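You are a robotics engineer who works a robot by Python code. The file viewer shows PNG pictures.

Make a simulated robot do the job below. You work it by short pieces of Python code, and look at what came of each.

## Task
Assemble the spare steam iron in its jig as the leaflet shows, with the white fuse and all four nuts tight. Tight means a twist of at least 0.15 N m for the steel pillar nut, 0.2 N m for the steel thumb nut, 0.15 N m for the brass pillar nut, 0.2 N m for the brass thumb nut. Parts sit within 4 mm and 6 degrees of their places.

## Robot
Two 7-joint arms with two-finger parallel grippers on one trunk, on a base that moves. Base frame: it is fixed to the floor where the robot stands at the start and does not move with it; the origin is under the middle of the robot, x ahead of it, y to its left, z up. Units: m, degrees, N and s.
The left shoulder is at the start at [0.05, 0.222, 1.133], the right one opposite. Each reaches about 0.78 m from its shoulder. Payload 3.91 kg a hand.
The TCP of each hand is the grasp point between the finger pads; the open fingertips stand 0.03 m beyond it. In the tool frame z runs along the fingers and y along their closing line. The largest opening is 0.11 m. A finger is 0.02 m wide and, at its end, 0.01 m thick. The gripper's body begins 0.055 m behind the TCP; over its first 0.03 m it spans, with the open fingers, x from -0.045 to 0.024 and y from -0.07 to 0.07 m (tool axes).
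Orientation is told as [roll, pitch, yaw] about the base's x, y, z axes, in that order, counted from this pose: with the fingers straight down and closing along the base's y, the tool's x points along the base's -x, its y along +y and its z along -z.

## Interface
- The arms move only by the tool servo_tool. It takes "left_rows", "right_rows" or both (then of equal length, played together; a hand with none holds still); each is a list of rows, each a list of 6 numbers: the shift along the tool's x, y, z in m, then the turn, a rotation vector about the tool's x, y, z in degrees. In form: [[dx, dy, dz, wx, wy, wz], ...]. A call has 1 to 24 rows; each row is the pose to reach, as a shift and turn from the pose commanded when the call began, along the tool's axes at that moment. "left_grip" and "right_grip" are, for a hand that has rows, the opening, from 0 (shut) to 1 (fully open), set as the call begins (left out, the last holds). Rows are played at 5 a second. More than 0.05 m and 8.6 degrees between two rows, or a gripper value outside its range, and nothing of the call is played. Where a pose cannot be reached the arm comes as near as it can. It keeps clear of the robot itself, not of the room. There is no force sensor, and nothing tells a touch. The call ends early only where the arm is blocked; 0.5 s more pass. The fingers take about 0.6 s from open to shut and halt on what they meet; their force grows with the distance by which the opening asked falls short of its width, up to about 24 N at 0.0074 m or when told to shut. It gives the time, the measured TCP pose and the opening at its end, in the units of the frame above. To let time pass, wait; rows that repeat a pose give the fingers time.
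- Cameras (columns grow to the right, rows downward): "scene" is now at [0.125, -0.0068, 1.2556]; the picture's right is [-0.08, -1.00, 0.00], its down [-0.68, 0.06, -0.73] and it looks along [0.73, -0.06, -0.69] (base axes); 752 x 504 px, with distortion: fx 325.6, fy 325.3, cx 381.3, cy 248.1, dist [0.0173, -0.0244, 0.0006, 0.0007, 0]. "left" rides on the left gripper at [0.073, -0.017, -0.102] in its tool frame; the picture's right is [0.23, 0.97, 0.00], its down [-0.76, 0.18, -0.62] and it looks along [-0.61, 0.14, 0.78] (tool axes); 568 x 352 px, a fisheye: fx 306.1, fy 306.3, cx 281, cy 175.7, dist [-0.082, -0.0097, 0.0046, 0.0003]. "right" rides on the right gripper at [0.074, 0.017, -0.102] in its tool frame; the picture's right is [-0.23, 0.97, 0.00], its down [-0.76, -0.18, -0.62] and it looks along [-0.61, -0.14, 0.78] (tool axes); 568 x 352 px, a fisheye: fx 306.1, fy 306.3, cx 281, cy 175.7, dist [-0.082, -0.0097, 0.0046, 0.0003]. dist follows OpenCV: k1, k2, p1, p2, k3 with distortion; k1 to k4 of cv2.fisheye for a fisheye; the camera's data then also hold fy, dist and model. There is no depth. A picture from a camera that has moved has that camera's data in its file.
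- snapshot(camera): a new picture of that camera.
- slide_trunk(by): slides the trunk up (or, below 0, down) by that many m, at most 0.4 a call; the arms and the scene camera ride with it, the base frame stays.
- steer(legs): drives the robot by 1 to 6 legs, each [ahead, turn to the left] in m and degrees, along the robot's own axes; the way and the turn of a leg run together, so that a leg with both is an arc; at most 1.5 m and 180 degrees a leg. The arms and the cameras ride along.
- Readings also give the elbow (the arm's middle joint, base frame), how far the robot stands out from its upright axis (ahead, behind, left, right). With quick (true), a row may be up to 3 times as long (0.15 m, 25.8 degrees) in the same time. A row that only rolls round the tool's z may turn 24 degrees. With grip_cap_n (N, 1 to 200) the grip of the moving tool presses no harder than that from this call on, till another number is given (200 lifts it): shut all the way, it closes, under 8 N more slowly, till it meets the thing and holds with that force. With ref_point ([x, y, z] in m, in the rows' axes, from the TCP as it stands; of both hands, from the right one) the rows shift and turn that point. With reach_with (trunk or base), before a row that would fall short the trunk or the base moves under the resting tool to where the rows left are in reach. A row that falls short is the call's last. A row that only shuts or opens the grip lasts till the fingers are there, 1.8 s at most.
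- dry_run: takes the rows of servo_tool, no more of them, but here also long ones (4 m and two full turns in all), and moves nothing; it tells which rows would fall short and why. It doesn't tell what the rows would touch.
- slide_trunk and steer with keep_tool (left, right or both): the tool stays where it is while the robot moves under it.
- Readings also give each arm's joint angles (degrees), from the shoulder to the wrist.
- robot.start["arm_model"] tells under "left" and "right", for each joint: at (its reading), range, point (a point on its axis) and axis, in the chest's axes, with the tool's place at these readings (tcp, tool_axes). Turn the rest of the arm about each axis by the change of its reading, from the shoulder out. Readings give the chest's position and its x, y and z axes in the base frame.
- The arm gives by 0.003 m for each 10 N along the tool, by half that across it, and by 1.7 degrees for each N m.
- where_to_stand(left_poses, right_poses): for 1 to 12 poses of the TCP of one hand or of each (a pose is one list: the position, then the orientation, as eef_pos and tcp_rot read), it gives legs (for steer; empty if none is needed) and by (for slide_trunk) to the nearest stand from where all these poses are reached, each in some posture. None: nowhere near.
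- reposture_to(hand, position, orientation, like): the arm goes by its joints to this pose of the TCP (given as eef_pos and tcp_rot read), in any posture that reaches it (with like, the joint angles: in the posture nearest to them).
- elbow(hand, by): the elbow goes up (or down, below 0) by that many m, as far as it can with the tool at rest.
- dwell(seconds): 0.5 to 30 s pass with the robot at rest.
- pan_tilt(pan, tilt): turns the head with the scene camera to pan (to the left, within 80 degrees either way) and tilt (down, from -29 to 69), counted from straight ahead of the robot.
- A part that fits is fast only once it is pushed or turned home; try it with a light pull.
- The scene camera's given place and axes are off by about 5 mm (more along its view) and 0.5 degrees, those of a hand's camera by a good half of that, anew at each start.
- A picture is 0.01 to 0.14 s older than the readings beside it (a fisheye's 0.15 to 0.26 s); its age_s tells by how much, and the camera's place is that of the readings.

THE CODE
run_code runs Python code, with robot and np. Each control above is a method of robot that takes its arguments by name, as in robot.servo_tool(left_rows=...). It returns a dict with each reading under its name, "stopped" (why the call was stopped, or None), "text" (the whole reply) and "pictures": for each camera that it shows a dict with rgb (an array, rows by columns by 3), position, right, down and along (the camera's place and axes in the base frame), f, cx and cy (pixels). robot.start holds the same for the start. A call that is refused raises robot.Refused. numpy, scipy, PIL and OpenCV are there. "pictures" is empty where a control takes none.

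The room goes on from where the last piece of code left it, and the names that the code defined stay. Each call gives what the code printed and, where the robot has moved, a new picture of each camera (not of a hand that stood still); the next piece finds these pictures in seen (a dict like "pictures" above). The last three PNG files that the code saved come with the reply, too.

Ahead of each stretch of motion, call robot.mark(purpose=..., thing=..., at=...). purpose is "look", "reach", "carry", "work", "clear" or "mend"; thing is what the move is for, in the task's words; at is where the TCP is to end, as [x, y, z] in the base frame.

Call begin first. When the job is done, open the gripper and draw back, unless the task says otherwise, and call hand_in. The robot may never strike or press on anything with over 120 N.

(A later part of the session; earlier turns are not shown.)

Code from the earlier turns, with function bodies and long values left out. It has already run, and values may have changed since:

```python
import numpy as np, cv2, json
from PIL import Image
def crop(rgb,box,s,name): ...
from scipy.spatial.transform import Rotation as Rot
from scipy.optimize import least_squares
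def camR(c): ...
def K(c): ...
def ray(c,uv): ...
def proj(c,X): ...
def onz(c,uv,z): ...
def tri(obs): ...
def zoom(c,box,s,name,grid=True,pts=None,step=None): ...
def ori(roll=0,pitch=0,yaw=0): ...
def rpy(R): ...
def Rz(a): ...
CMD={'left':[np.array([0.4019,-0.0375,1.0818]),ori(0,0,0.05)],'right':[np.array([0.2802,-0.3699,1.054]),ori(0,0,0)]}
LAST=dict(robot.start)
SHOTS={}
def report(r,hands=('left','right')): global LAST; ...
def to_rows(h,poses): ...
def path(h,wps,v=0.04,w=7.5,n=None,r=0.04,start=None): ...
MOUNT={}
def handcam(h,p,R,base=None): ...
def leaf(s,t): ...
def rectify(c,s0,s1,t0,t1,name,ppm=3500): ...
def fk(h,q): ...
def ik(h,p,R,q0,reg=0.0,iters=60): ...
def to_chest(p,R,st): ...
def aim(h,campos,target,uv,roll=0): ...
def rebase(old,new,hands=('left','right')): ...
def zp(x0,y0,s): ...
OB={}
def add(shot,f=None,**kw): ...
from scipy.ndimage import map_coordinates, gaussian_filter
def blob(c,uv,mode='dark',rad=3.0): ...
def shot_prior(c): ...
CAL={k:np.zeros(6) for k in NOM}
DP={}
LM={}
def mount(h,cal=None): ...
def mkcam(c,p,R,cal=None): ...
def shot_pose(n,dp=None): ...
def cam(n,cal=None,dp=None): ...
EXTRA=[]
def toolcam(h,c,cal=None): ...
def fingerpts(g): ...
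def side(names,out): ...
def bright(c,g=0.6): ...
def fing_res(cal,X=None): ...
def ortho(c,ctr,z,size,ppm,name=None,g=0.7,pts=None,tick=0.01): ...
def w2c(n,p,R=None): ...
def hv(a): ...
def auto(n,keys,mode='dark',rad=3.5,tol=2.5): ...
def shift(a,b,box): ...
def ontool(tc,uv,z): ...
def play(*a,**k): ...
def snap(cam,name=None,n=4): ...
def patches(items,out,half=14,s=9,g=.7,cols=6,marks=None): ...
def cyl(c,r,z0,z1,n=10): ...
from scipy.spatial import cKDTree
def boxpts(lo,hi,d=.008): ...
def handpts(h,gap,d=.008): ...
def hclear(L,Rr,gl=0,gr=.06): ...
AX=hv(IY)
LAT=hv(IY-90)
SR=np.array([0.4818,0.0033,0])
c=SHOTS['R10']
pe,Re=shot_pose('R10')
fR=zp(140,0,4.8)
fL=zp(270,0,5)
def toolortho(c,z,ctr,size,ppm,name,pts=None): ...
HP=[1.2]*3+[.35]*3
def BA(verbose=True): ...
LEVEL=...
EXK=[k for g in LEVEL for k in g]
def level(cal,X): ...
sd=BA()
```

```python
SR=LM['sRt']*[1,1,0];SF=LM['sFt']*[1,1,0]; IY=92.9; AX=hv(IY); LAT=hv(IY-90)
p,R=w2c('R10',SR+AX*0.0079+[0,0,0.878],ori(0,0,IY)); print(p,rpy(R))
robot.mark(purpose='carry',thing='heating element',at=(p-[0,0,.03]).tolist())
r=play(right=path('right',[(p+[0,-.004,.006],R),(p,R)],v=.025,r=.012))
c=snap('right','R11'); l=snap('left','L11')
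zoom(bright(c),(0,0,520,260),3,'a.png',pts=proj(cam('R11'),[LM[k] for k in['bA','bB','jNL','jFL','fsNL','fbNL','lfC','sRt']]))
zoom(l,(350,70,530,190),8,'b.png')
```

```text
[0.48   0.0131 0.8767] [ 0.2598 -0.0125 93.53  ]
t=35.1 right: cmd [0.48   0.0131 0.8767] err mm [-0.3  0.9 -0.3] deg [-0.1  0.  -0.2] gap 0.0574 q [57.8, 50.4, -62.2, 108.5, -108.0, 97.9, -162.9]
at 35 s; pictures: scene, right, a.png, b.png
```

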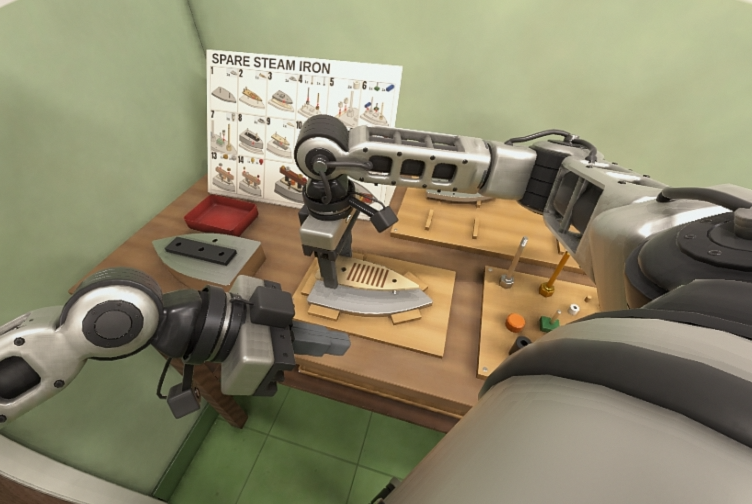

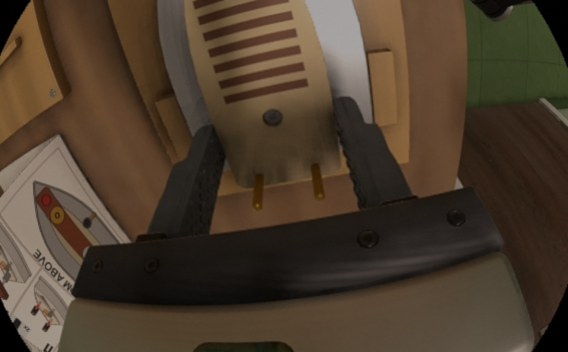

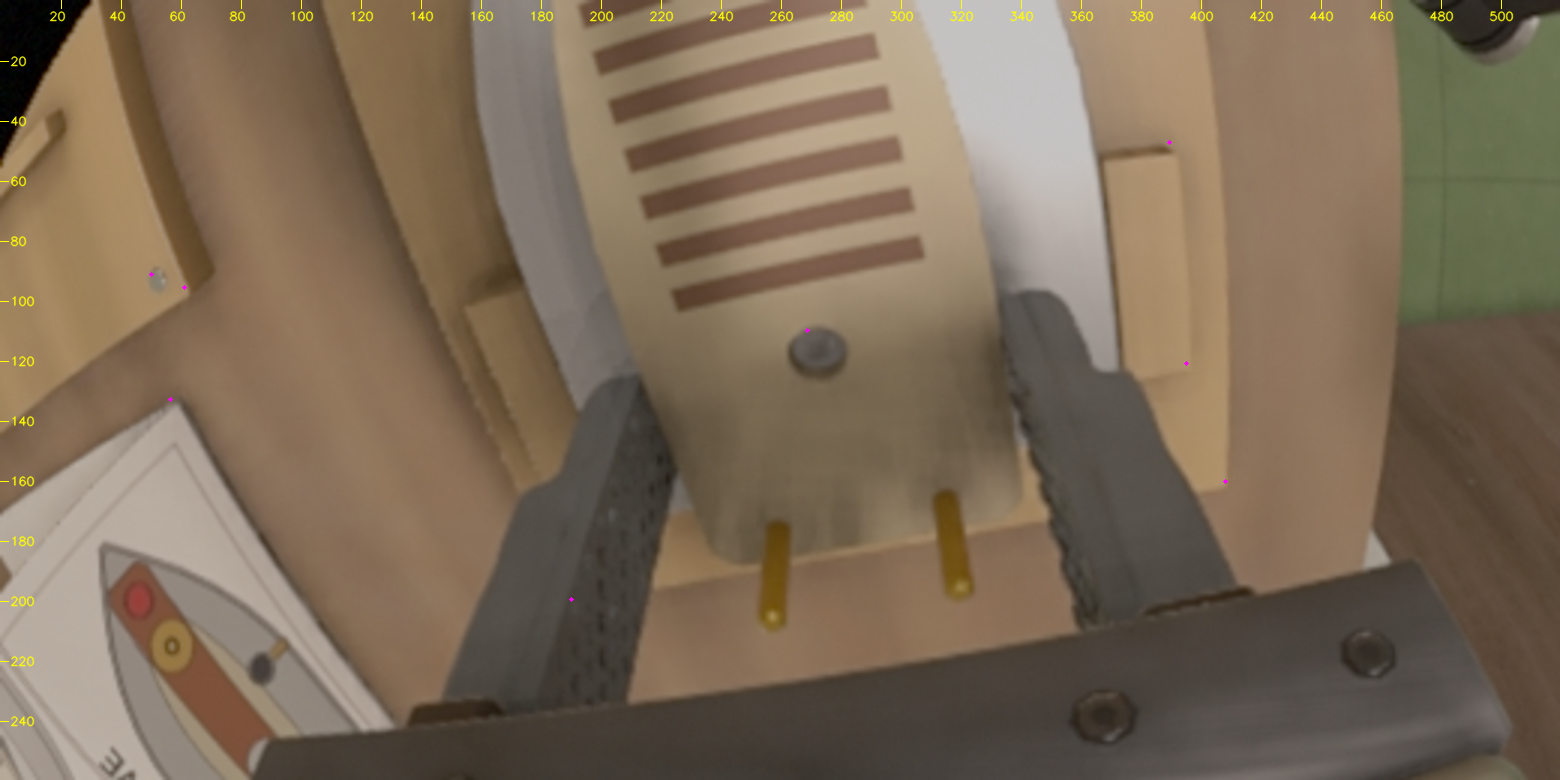

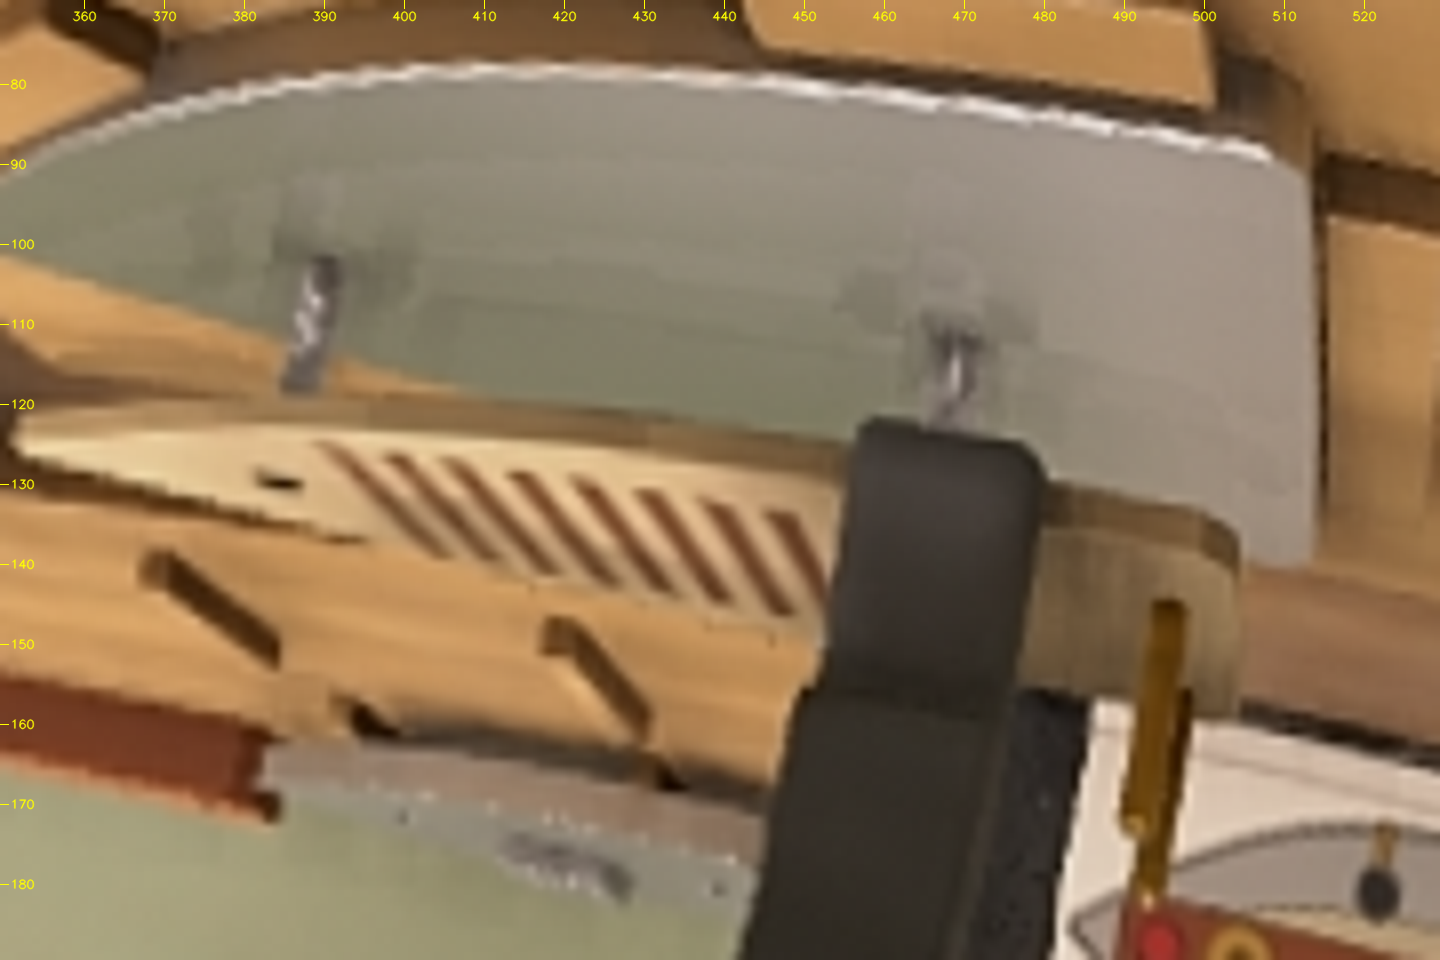

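```python
add('R11',zp(0,0,3),bA=(1174,152),bB=(1190,371),jNL=(1226,486),fbNL=(190,293),lfC=(178,401)); auto('R11',['fsNL'],rad=6,tol=5)
def track(src,dst,keys,half=6):
    A_=SHOTS[src].get('f32',SHOTS[src]['rgb']).astype(np.float32).mean(2);B_=SHOTS[dst]['f32'].mean(2)
    for k in keys:
        if (src,k) not in OB: continue
        u=OB[(src,k)]; g=u+proj(cam(dst),LM[k])-proj(cam(src),LM[k])
        o=np.arange(-half,half+.1);xx,yy=np.meshgrid(o,o)
        T_=map_coordinates(A_,[u[1]+yy,u[0]+xx],order=3); T_=(T_-T_.mean())/T_.std()
        def f(d):
            v=map_coordinates(Bs,[d[1]+yy,d[0]+xx],order=3,prefilter=False,mode='nearest'); return ((v-v.mean())/(v.std()+1e-6)-T_).ravel()
        from scipy.ndimage import spline_filter
        Bs=spline_filter(B_)
        best=min(((np.sum(f(g+[a,b])**2),a,b) for a in range(-4,5,2) for b in range(-4,5,2)))
        s=least_squares(f,g+best[1:],diff_step=1e-5); ncc=1-np.mean(s.fun**2)/2
        if ncc>.95: OB[(dst,k)]=s.x
        else: print('lost',k,round(ncc,2))
track('L10','L11',['bA','bB','bC','bD','jNR','jNL','jFL','lfC'])
print([np.round(OB[('L11',k)]-OB[('L10',k)],2) for s,k in OB if s=='L11'])
sd=BA(['R10','R11','L10','L11'])
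pe,Re=shot_pose('R11'); print(pe,rpy(Re))
for k in['sRt','sFt']: print(k,'in tool',Re.T@(LM[k]-pe)*1e3)
fL=zp(350,70,8)
hF=pe+Re@[.0948,0,.0253]; hR=pe+Re@[.0079,-.0001,.0253]
print('front hole pred',proj(cam('L11'),hF),'seen',fL(279,480),'pins pred',proj(cam('L11'),[pe+Re@[-.0235,s*.015,.002] for s in(1,-1)]),'seen',fL(1133,826),fL(1150,900))
zoom(bright(SHOTS['R11']),(252,100,292,135),22,'a.png',pts=proj(cam('R11'),cyl(LM['sRt'],.0035,.8462,.8462,16)),step=5)
```

```text
fsNL [50.  90.9] [2.2 2.1]
lost bC 0.89
lost jFL 0.9
lost lfC 0.75
[array([-0.12,  0.62]), array([-0.05,  0.62]), array([-0.33,  0.37]), array([-0.09,  0.31]), array([0.11, 0.72])]
left [ 2.52 -2.37 -5.56 -0.17 -0.12 -0.2 ] +- [0.49 0.51 0.49 0.15 0.16 0.13]
right [-2.55  1.94  1.84 -0.07 -0.08 -0.1 ] +- [0.44 0.45 0.4  0.14 0.17 0.12]
scene [-1.62  1.66 -3.85 -0.02  0.4  -0.26] +- [1.04 1.02 0.98 0.12 0.11 0.1 ]
L10 [-0.01  1.   -1.07 -0.15  0.13  0.11] rms 0.28 []
L11 [-0.14  0.95 -1.56 -0.15  0.11  0.17] rms 0.20 []
R10 [ 1.57 -1.55  1.94 -0.08 -0.19 -0.55] rms 0.29 []
R11 [ 0.17 -2.13  0.53  0.24 -0.28 -0.05] rms 0.27 []
[0.48   0.0113 0.8771] [-0.0147 -0.1724 93.3422]
sRt in tool [ 7.7656 -0.872  30.5284]
sFt in tool [94.3597 -0.1654 30.2281]
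front hole pred [383.271  131.6692] seen (384.375, 129.5) pins pred [[489.8626 174.1615]
 [491.3004 182.4155]] seen (491.125, 172.75) (493.25, 182.0)
at 35 s; pictures: a.png
```

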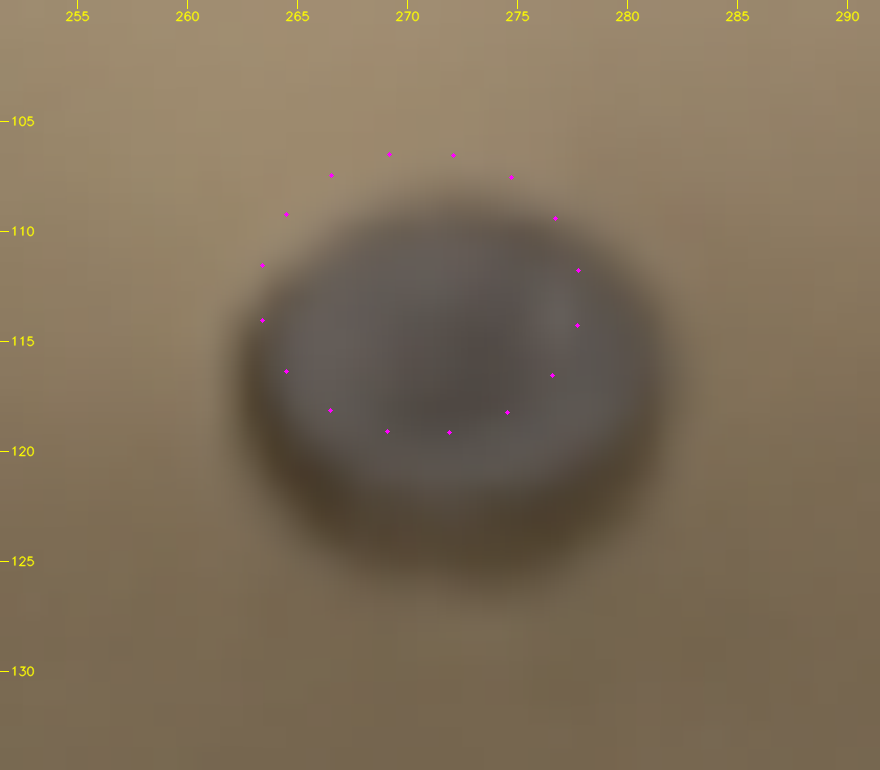

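```python
def fuse(n,cross,store=True):
    """refine the pose of shot n with its landmarks and with tool-fixed points seen by other cameras: (shot, tool point, uv)"""
    ks=[k for s,k in OB if s==n and k in LM]
    def f(dp):
        pe,Re=shot_pose(n,dp); r=[dp/HP]
        if ks: r.append((np.atleast_2d(proj(cam(n,None,dp),[LM[k] for k in ks]))-[OB[(n,k)] for k in ks]).ravel()/.5)
        for s,t,uv in cross: r.append((proj(cam(s),pe+Re@np.array(t))-uv)/.35)
        return np.concatenate(r)
    s=least_squares(f,DP.get(n,np.zeros(6))); print(n,'dp',np.round(s.x,2),'res',np.round(s.fun[6:],1))
    if store: DP[n]=s.x
    return shot_pose(n,s.x)
pe,Re=fuse('R11',[('L11',[.0948,0,.0253],fL(279,480)),('L11',[-.0235,.015,.002],fL(1133,826)),('L11',[-.0235,-.015,.002],fL(1150,900))])
print(pe,rpy(Re))
for k in['sRt','sFt']: print(k,'in tool',Re.T@(LM[k]-pe)*1e3)
patches([('L11',cyl(SF,.003,.817,.8463)),('L11',cyl(SR,.0037,.817,.8463)),('L10',cyl(SF,.003,.817,.8463)),('L10',cyl(SR,.0037,.817,.8463))],'a.png',half=20,s=9,cols=4)
```

```text
R11 dp [-0.77 -1.31 -0.59  0.31 -0.71 -0.23] res [-0.2 -2.1  0.4 -0.5  1.3  0.5 -0.9 -0.6 -0.8  0.2 -1.2 -1.1 -1.3  2.3 -0.2 -0.3 -2.9 -1.9]
[0.4791 0.0121 0.876 ] [-0.4456 -0.2179 93.1654]
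sRt in tool [ 8.6547 -1.5729 29.4172]
sFt in tool [95.2503 -1.1363 29.0448]
at 35 s; pictures: a.png
```

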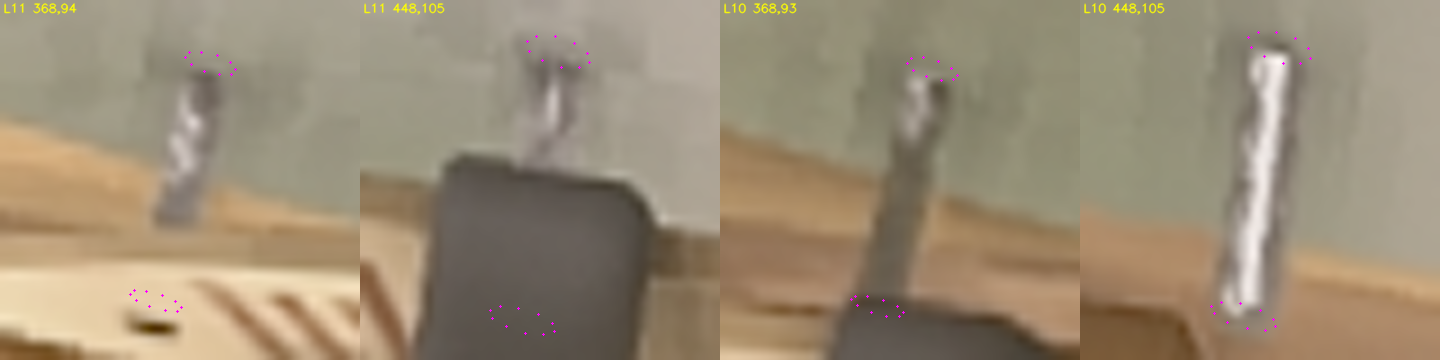

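```python
p,R=CMD['right']; p=p+[.0004,-.0002,0]
r=play(right=[(p-[0,0,.0015],R),(p-[0,0,.0035],R),(p-[0,0,.0055],R)])
c=snap('right','R12'); l=snap('left','L12')
zoom(bright(c),(222,70,322,150),8,'t1.jpg');zoom(l,(350,90,450,170),8,'t2.jpg');side(['t1.jpg','t2.jpg'],'a.png')
```

```text
t=35.9 right: cmd [0.4804 0.0129 0.8712] err mm [-0.7  0.6  0.6] deg [-0.1  0.  -0.2] gap 0.0574 q [57.3, 50.4, -62.4, 108.3, -108.5, 97.3, -163.1]
at 36 s; pictures: scene, right, a.png
```

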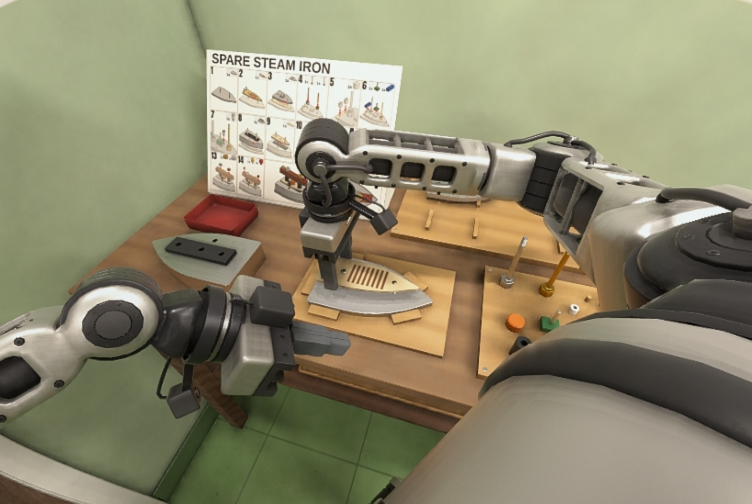

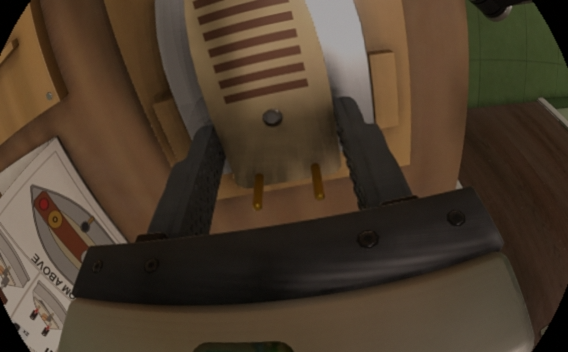

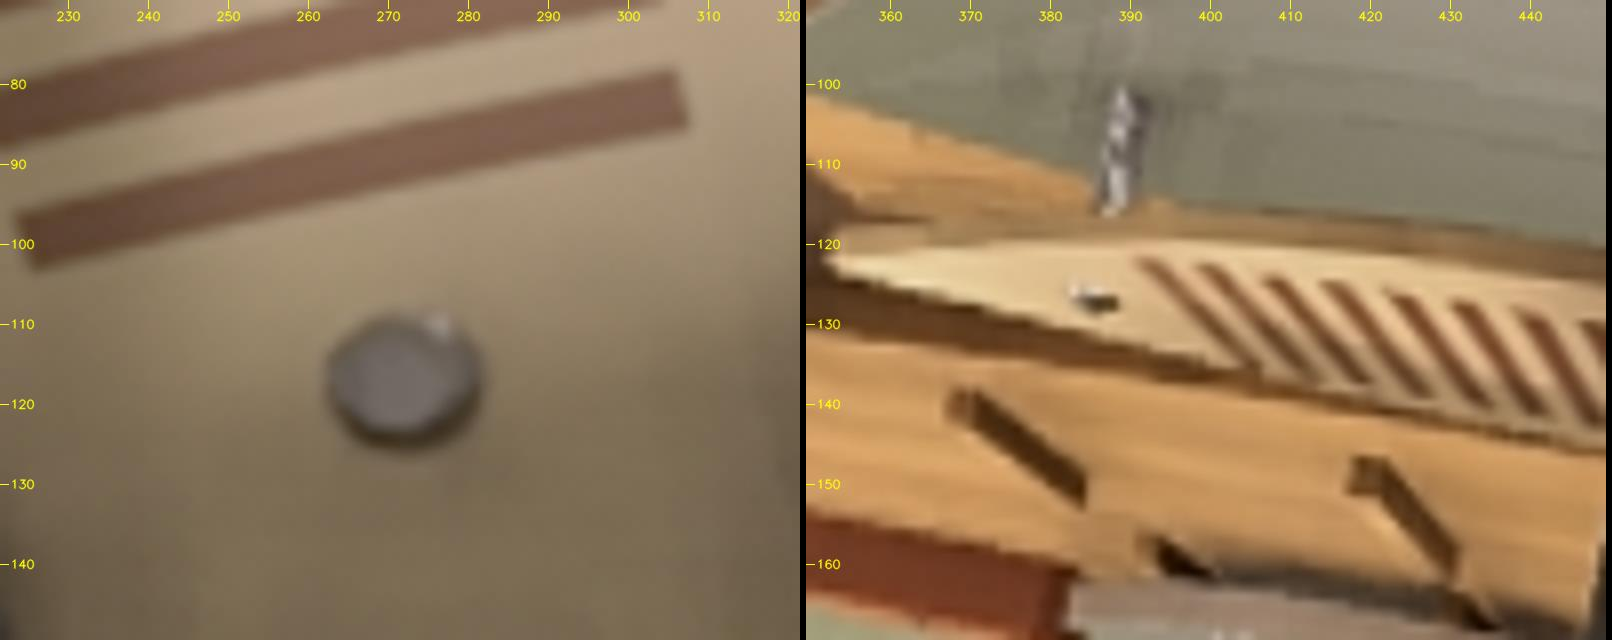

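```python
p,R=CMD['right']
r=play(right=path('right',[(np.r_[p[:2],0.8465],R)],v=.007))
c=snap('right','R13'); l=snap('left','L13')
zoom(bright(c),(180,60,380,220),4,'t1.jpg');zoom(l,(340,70,530,160),5,'t2.jpg');side(['t1.jpg','t2.jpg'],'a.png')
```

```text
t=37.1 right: cmd [0.4804 0.0129 0.8465] err mm [-0.5 -0.4  2.9] deg [-0.1 -0.2 -0.2] gap 0.0574 q [55.3, 50.0, -63.9, 107.0, -111.0, 94.6, -163.7]
at 37 s; pictures: scene, right, a.png
```

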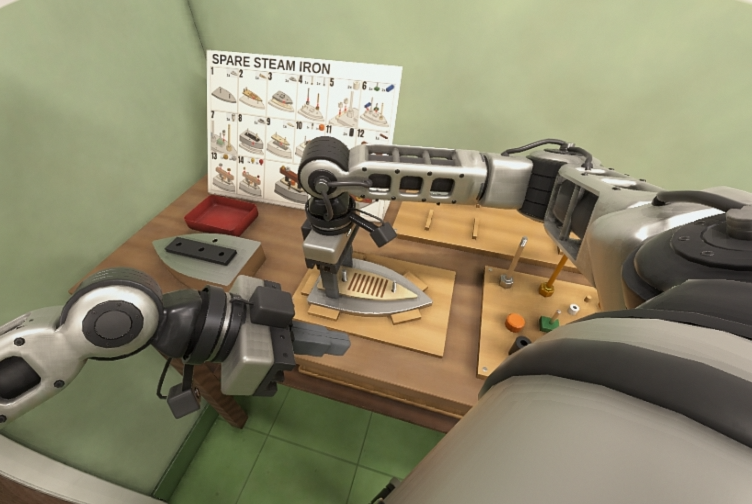

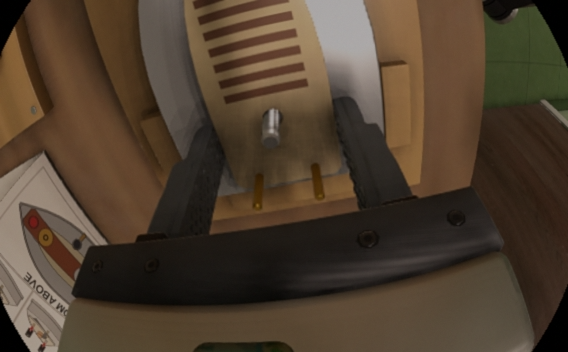

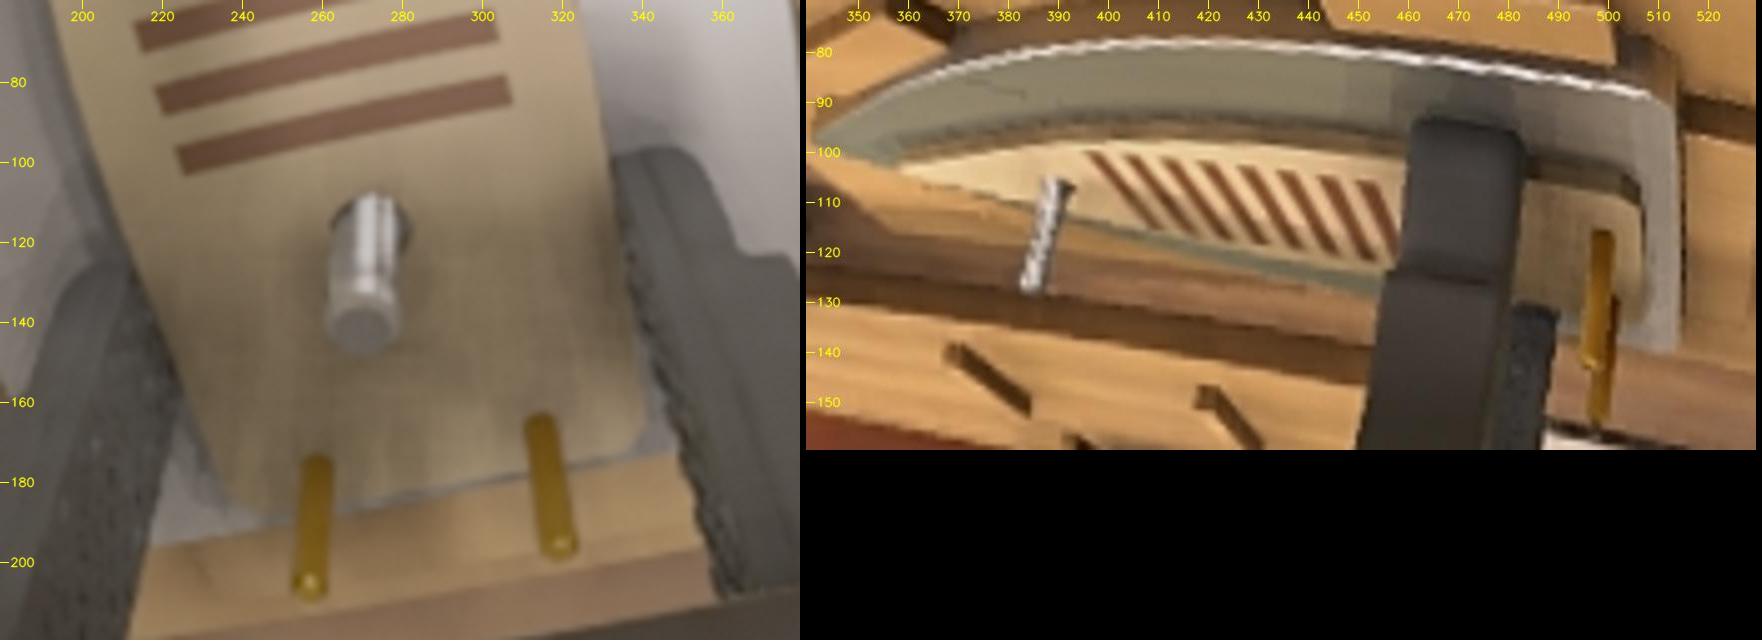

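```python
lt,e=tri([(cam('S4'),(402.7,66.2)),(cam('S1'),(344.6,78.3))]); print('leaflet top right',lt,e,LM['lfC'])
ortho(cam('leaf1'),(.808,-.135),.833,(.12,.2),5000,'t1.jpg',pts=[LM['cvR'],LM['cvF']]);ortho(cam('R3'),(.808,-.135),.833,(.12,.2),5000,'t2.jpg')
Image.fromarray(np.vstack([np.array(Image.open(n)) for n in('t1.jpg','t2.jpg')])).save('a.png')
zoom(SHOTS['S10'],(330,100,480,260),6,'b.png',pts=proj(cam('S10'),handpts('right',.058,.02)[:400]@SHOTS['R10']['tcp'][1].T+SHOTS['R10']['tcp'][0]))
```

```text
leaflet top right [0.8126 0.0079 1.0635] [array([-0. ,  0.6]), array([-0.1, -0.6])] [ 0.6672 -0.0006  0.803 ]
at 37 s; pictures: a.png, b.png
```

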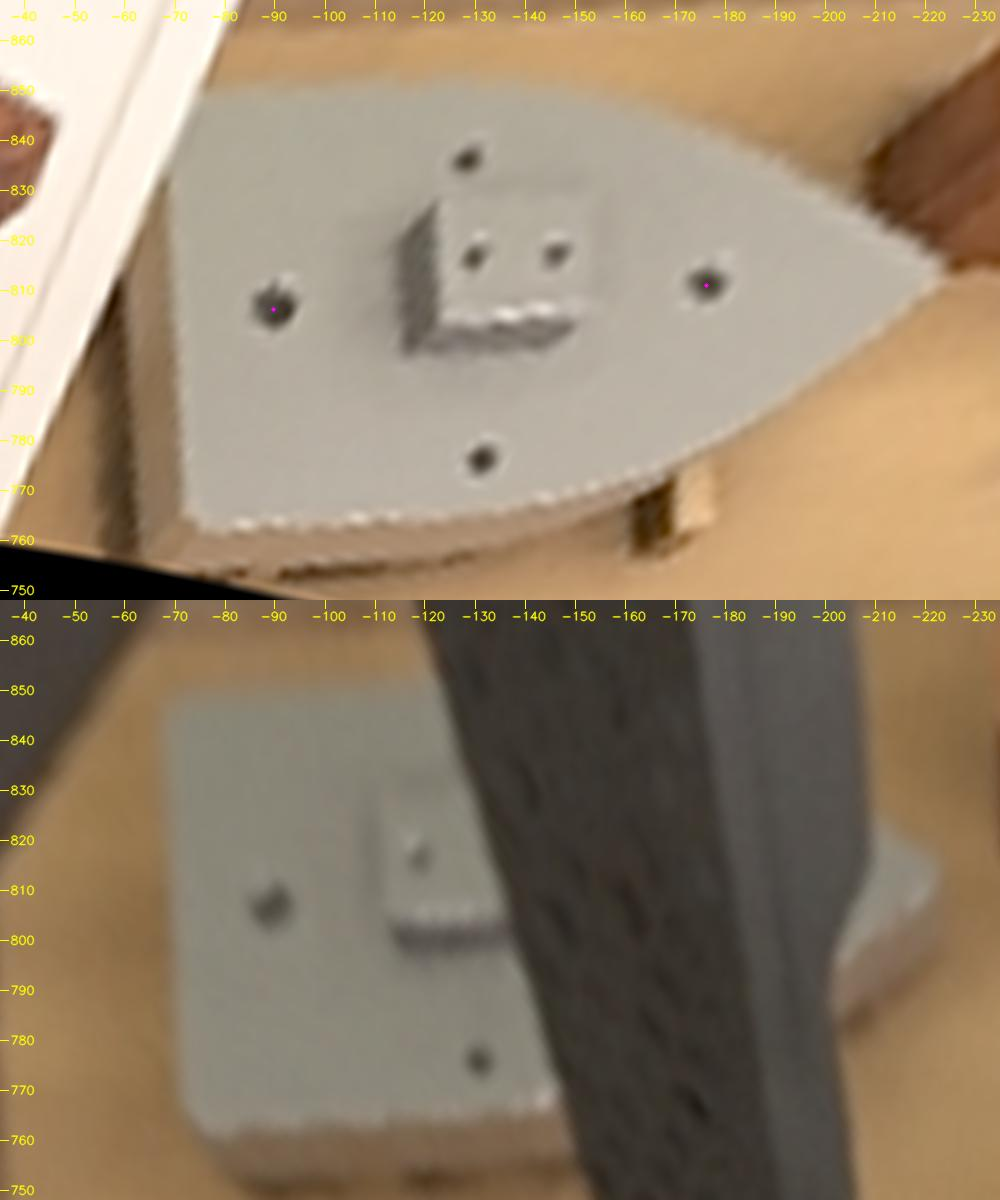

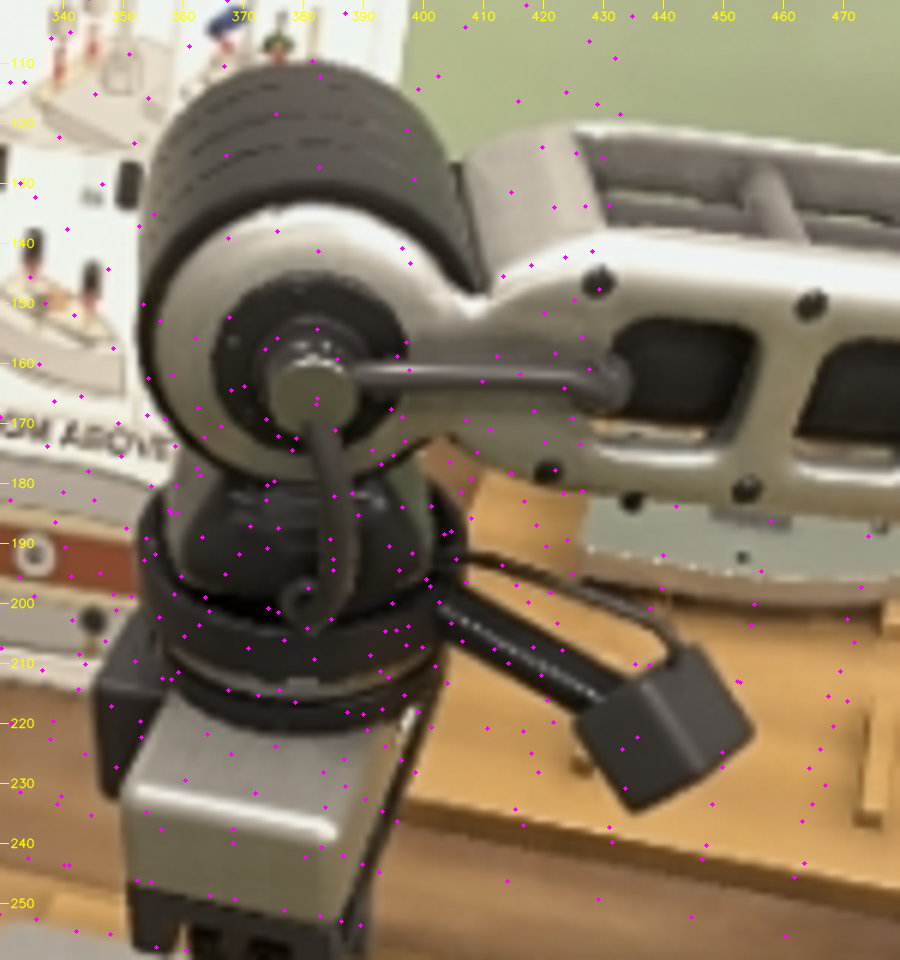

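```python
def handpts(h,gap,d=.008):
    cy=.02 if h=='right' else -.02
    L=[boxpts([-.045,-.07,-.13],[.024,.07,-.055],d),boxpts([-.045,-.045,-.23],[.045,.045,-.13],d),boxpts([.06,cy-.02,-.135],[.103,cy+.02,-.09],d)]
    for s in(1,-1):
        a,b=sorted([s*gap/2,s*(gap/2+.011)]);L.append(boxpts([-.01,a,.005],[.01,b,.03],d/2))
        a,b=sorted([s*gap/2,s*(gap/2+.018)]);L.append(boxpts([-.013,a,-.055],[.013,b,.005],d/2))
    return np.vstack(L)
def seg(a,b,d=.003): a=np.array(a,float);b=np.array(b,float); return a+(b-a)*np.linspace(0,1,int(np.linalg.norm(b-a)/d)+2)[:,None]
OBST={'leaflet':np.vstack([seg(LM['lfC']+AX*t,lt+AX*t,.006) for t in np.arange(0,.43,.01)]),
 'pillarS':seg((.562,-.251,.812),(.562,-.251,.93)),'pillarB':seg((.569,-.316,.812),(.569,-.316,.93))}
def clear(h,poses,gap,skip=(),extra=None,other=True):
    hp=handpts(h,gap); 
    if extra is not None: hp=np.vstack([hp,extra])
    ob={k:v for k,v in OBST.items() if k not in skip}
    o='left' if h=='right' else 'right'
    if other: ob[o+' hand']=handpts(o,LAST[o+'_finger_gap'],.012)@CMD[o][1].T+CMD[o][0]
    dense=[]
    for (a,Ra),(b,Rb) in zip([CMD[h]]+list(poses[:-1]),poses): dense+=[((a+b)/2,Ra@Rot.from_rotvec(Rot.from_matrix(Ra.T@Rb).as_rotvec()/2).as_matrix()),(b,Rb)]
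    tr=cKDTree(hp); out={}
    for k,v in ob.items():
        ds=[tr.query((v-p)@R)[0].min() for p,R in dense]; out[k]=(round(min(ds)*1e3),int(np.argmin(ds))//2)
    print('clearance mm,row',out); return out
CY=93.2; cg=LM['cvR']-hv(CY)*.028; cg[2]=0.89
p,R=CMD['right']; p1=p+[0,0,.0025]
pr=[(p1,R),(p1,R)]+path('right',[(p+[0,0,.07],R),([0.62,-0.08,0.95],ori(0,0,15)),([0.76,-0.125,0.93],ori(0,0,-70)),(cg,ori(0,0,CY-180))],v=.045,w=8.3,r=.03,start=(p1,R))
clear('right',pr,.11); r=play(right=pr,dry=True)
if 'every row' in r['text']:
    robot.mark(purpose='clear',thing='heating element',at=pr[4][0].tolist())
    play(right=pr[:4],rg=1)
    robot.mark(purpose='reach',thing='cover plate',at=cg.tolist())
    play(right=pr[4:])
    c=snap('right','R14');snap('left','L14');snap('scene','S14');zoom(bright(c),(60,0,500,260),3.5,'a.png');zoom(SHOTS['L14'],(330,60,540,170),7,'b.png')
```

```text
clearance mm,row {'leaflet': (20, 24), 'pillarS': (114, 15), 'pillarB': (167, 16), 'left hand': (40, 3)}
27 rows; every row is in reach
t=38.4 right: cmd [0.4804 0.0129 0.9023] err mm [-0.7 -0.5 -0.7] deg [-0.  -0.1 -0.2] gap 0.1097 q [61.7, 51.1, -62.6, 109.4, -104.8, 99.9, -162.0]
t=43.5 right: cmd [ 0.8076 -0.1176  0.89  ] err mm [-0.3  0.7 -0.5] deg [-0.2  0.1 -0.1] gap 0.1097 q [65.1, 58.2, -51.4, 45.1, -111.2, 92.8, -52.7]
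at 43 s; pictures: scene, right, a.png, b.png
```

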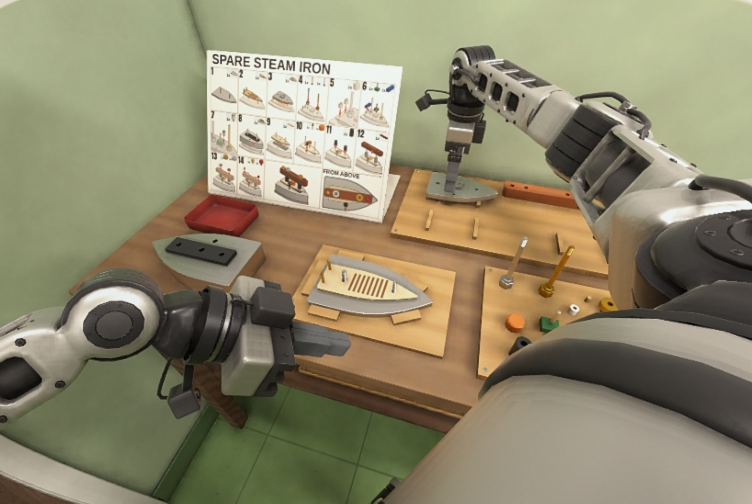

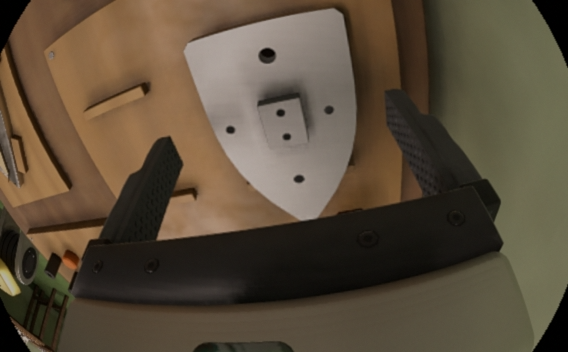

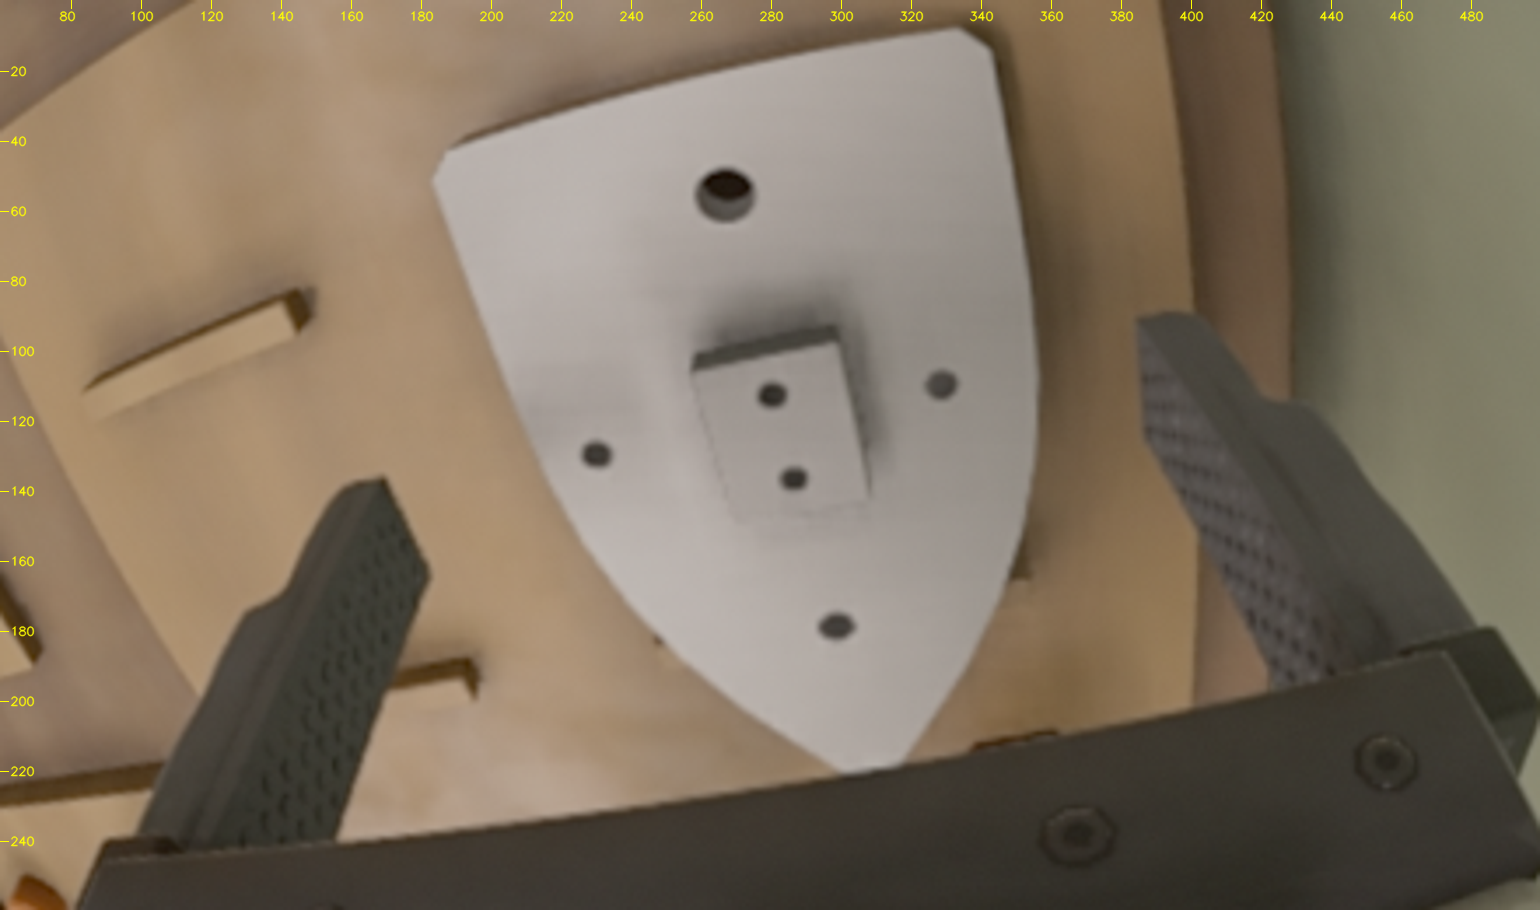

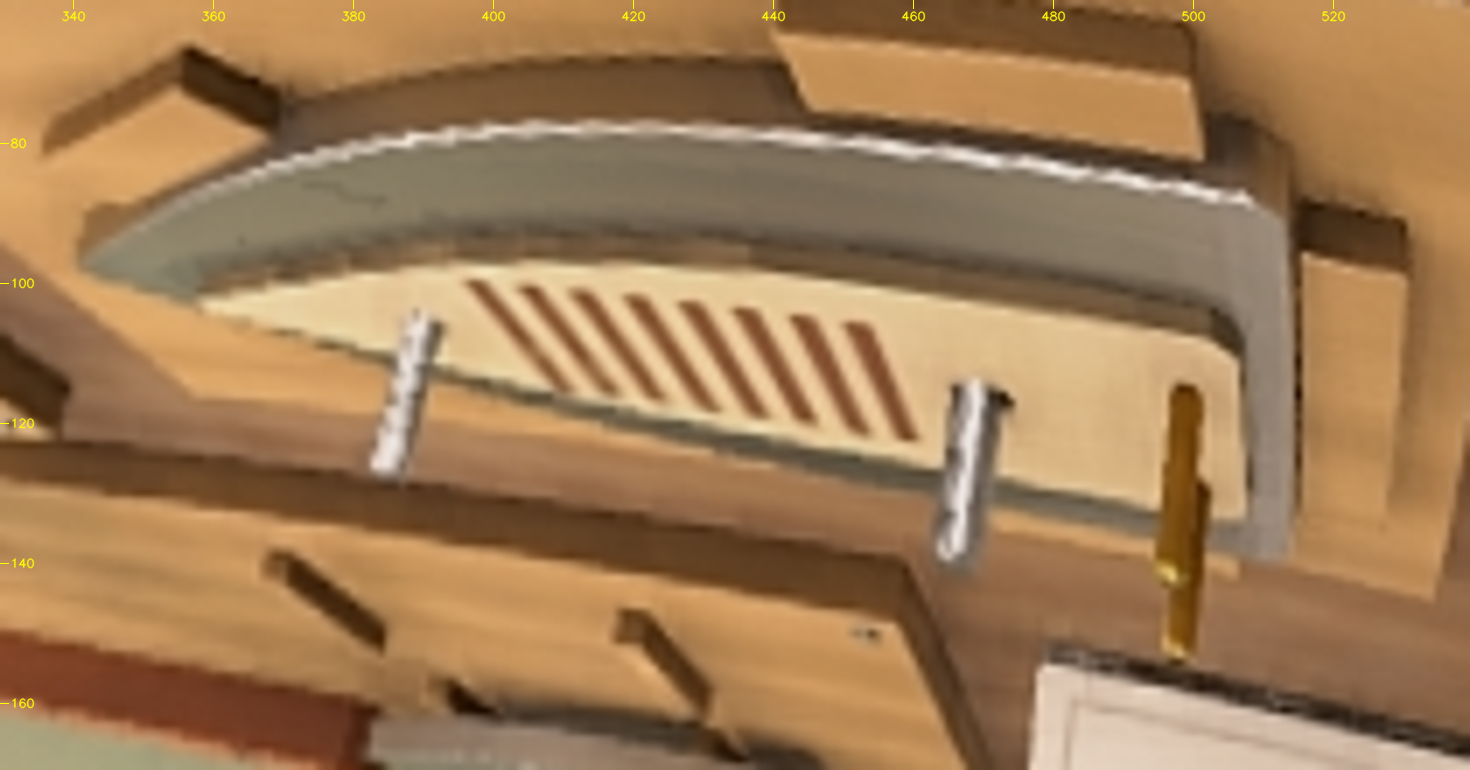

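```python
def ellipse(c,uv,rad,pol=1,ch=None,n=48,lo=.45):
    """fit the rim of a round mark: strongest step along rays (pol=1: dark inside)"""
    im=c.get('f32',c['rgb']).astype(np.float32); g=im.mean(2) if ch is None else im@np.array(ch,np.float32)
    uv=np.array(uv,float)
    for it in range(3):
        rr=np.arange(rad*lo,rad*1.5,.1);an=np.arange(n)*2*np.pi/n
        v=map_coordinates(g,[uv[1]+np.outer(np.sin(an),rr),uv[0]+np.outer(np.cos(an),rr)],order=3,mode='nearest')
        d=np.gradient(v,axis=1)*pol; r=rr[d.argmax(1)]
        pts=np.c_[uv[0]+r*np.cos(an),uv[1]+r*np.sin(an)]
        def f(x):
            q=pts-x[:2]; q=np.c_[q[:,0]*x[2]+q[:,1]*x[4],q[:,0]*x[4]+q[:,1]*x[3]]; return (np.linalg.norm(q,axis=1)-1)*rad
        s=least_squares(f,[*uv,1/rad,1/rad,0],loss='cauchy',f_scale=.3); uv=s.x[:2]
    return uv
c=SHOTS['R14'];f=zp(60,0,3.5)
for k,(p,rad) in dict(cvR=((726,194),8),cvF=((836,626),4.7),cvS=((597,454),4.2),cvU=((941,384),4.5),cvT1=((772,395),4),cvT2=((793,478),3.8)).items():
    OB[('R14',k)]=ellipse(c,f(*p),rad,lo=.75 if k=='cvR' else .5); print(k,np.round(OB[('R14',k)]-f(*p),2))
auto('R14',['fsNL'],rad=5,tol=5)
add('leaf1',zp(0,0,9),cvU=(1089,382),cvT1=(1044,313),cvT2=(972,325)); add('S4',zp(380,155,5),cvU=(383,122),cvT1=(359,137)); add('R3',zp(0,0,3.3),cvT1=(582,682))
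LEVEL[6]=['cvR','cvF','cvS','cvU'];LEVEL.append(['cvT1','cvT2']);EXK=[k for g in LEVEL for k in g]
LM['cvU']=np.array([.836,-.128,.833]);LM['cvT1']=np.array([.808,-.123,.841]);LM['cvT2']=np.array([.809,-.139,.841])
print('cover shift in the scene picture',shift(SHOTS['S4'],SHOTS['S14'],(465,178,500,205)),shift(SHOTS['S4'],SHOTS['S14'],(215,60,400,200)))
sd=BA(['R14'])
ax=LM['cvR']-LM['cvF'];CY=np.degrees(np.arctan2(ax[1],ax[0]));print(CY,np.linalg.norm(ax))
COV={k:np.array([(LM[k]-LM['cvR'])@hv(CY),(LM[k]-LM['cvR'])@hv(CY-90),LM[k][2]-LM['cvR'][2]]) for k in['cvR','cvF','cvS','cvU','cvT1','cvT2']}
for k in COV: print(k,LM[k],np.round(COV[k]*1e3,1))
ortho(cam('R14'),(.808,-.135),LM['cvR'][2],(.13,.2),7000,'a.png',pts=[LM['cvR']+hv(CY)*t+hv(CY-90)*s for t in np.arange(-.1,.03,.01) for s in(-.044,0,.044)]);
```

```text
cvR [-0.15  0.56]
cvF [0.24 0.22]
cvS [-0.01  0.35]
cvU [0.13 0.28]
cvT1 [0.25 0.17]
cvT2 [0.4 0.2]
fsNL [49.7 56.9] [ 1.2 -1.8]
cover shift in the scene picture [0.2928 0.3432] [-0.0019 -0.0841]
left [ 2.47 -2.37 -5.58 -0.17 -0.1  -0.21] +- [0.48 0.51 0.49 0.15 0.16 0.13]
right [-2.55  1.91  1.85 -0.08 -0.09 -0.1 ] +- [0.42 0.43 0.39 0.14 0.16 0.11]
scene [-1.61  1.32 -3.75 -0.07  0.4  -0.26] +- [1.04 0.99 0.97 0.11 0.11 0.1 ]
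R14 [-0.55 -1.01  1.25 -0.08  0.06 -0.11] rms 0.04 []
92.83822714711384 0.08680987143654613
cvR [ 0.8067 -0.0894  0.8325] [0. 0. 0.]
cvF [ 0.811  -0.1761  0.8326] [-86.8  -0.    0. ]
cvS [ 0.7758 -0.1309  0.8326] [-39.9 -33.    0. ]
cvU [ 0.8356 -0.1278  0.8326] [-39.7  27.    0.1]
cvT1 [ 0.8084 -0.1214  0.8402] [-32.    0.1   7.7]
cvT2 [ 0.8091 -0.1373  0.8402] [-47.9   0.    7.7]
at 43 s; pictures: a.png
```

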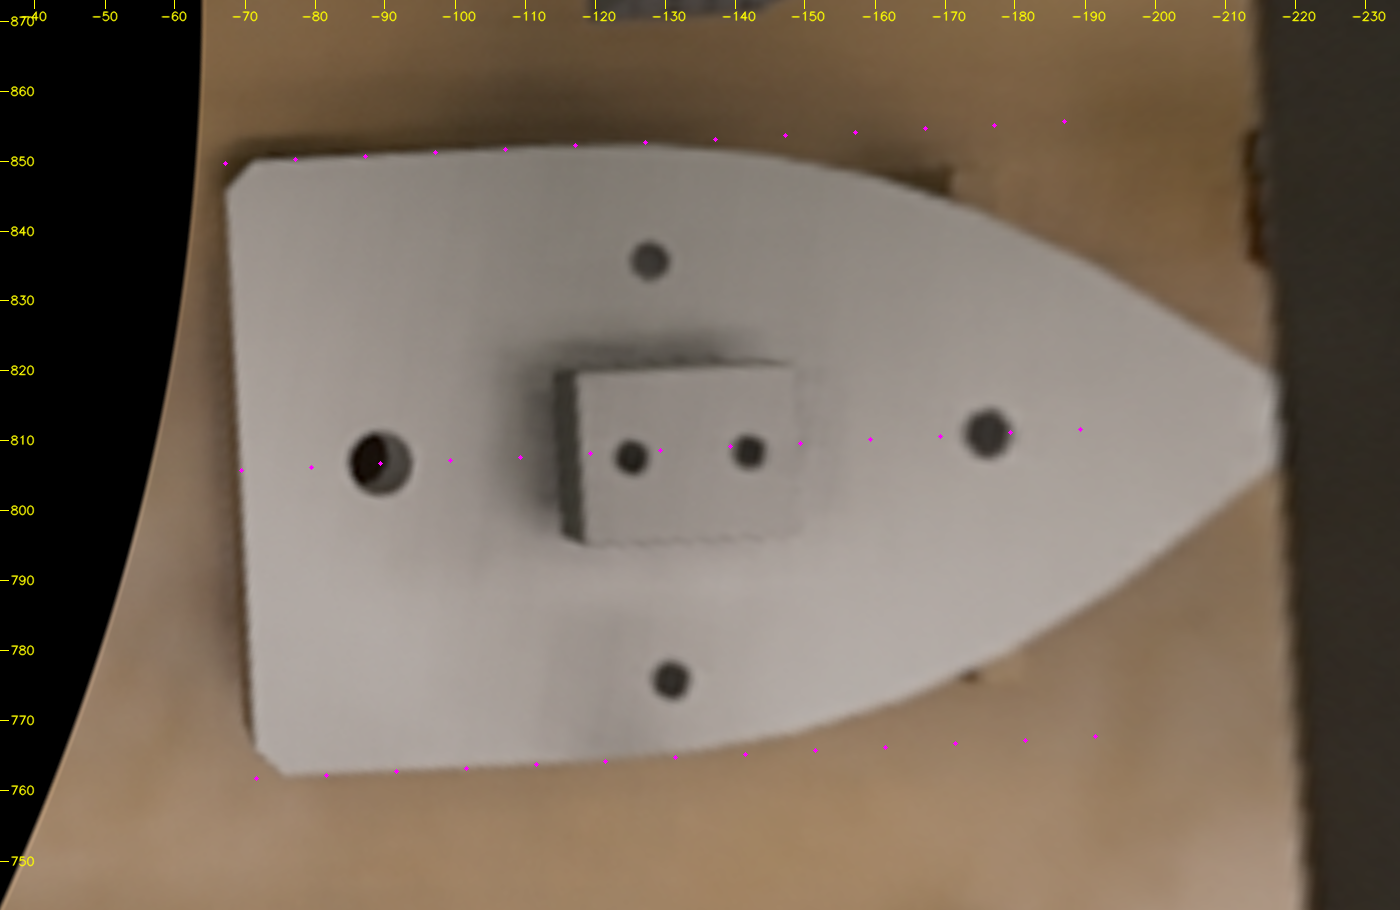

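```python
g=LM['cvR']-hv(CY)*.027; g[2]=0.8533
G=w2c('R14',g,ori(0,0,CY-180)); G=(G[0],ori(0,0,rpy(G[1])[2])); print(G[0],rpy(G[1]))
pr=path('right',[G],v=.015); clear('right',pr,.11)
robot.mark(purpose='reach',thing='cover plate',at=G[0].tolist())
r=play(right=pr,rg=.93)
c=snap('right','R15'); cm=cam('R15')
uv={k:ellipse(c,proj(cm,LM[k]),rad,lo=.5) for k,rad in(('cvS',5),('cvU',5.5),('cvT1',5),('cvT2',4.7))}
for k in uv: print(k,np.round(uv[k]-proj(cm,LM[k]),1))
zoom(bright(c),(140,0,460,240),4,'a.png',pts=list(uv.values()))
```

```text
[ 0.8087 -0.1157  0.8522] [  0.       0.     -86.9916]
clearance mm,row {'leaflet': (24, 0), 'pillarS': (198, 0), 'pillarB': (228, 0), 'left hand': (383, 0)}
t=44.6 right: cmd [ 0.8087 -0.1157  0.8522] err mm [-0.7 -0.4  1.2] deg [-0.1 -0.   0.2] gap 0.1019 q [62.2, 55.7, -52.0, 40.9, -110.9, 87.8, -54.3]
cvS [-0.1 -2.6]
cvU [-1.4 -2.6]
cvT1 [-1.  -2.5]
cvT2 [-0.9 -2.8]
at 45 s; pictures: scene, right, a.png
```

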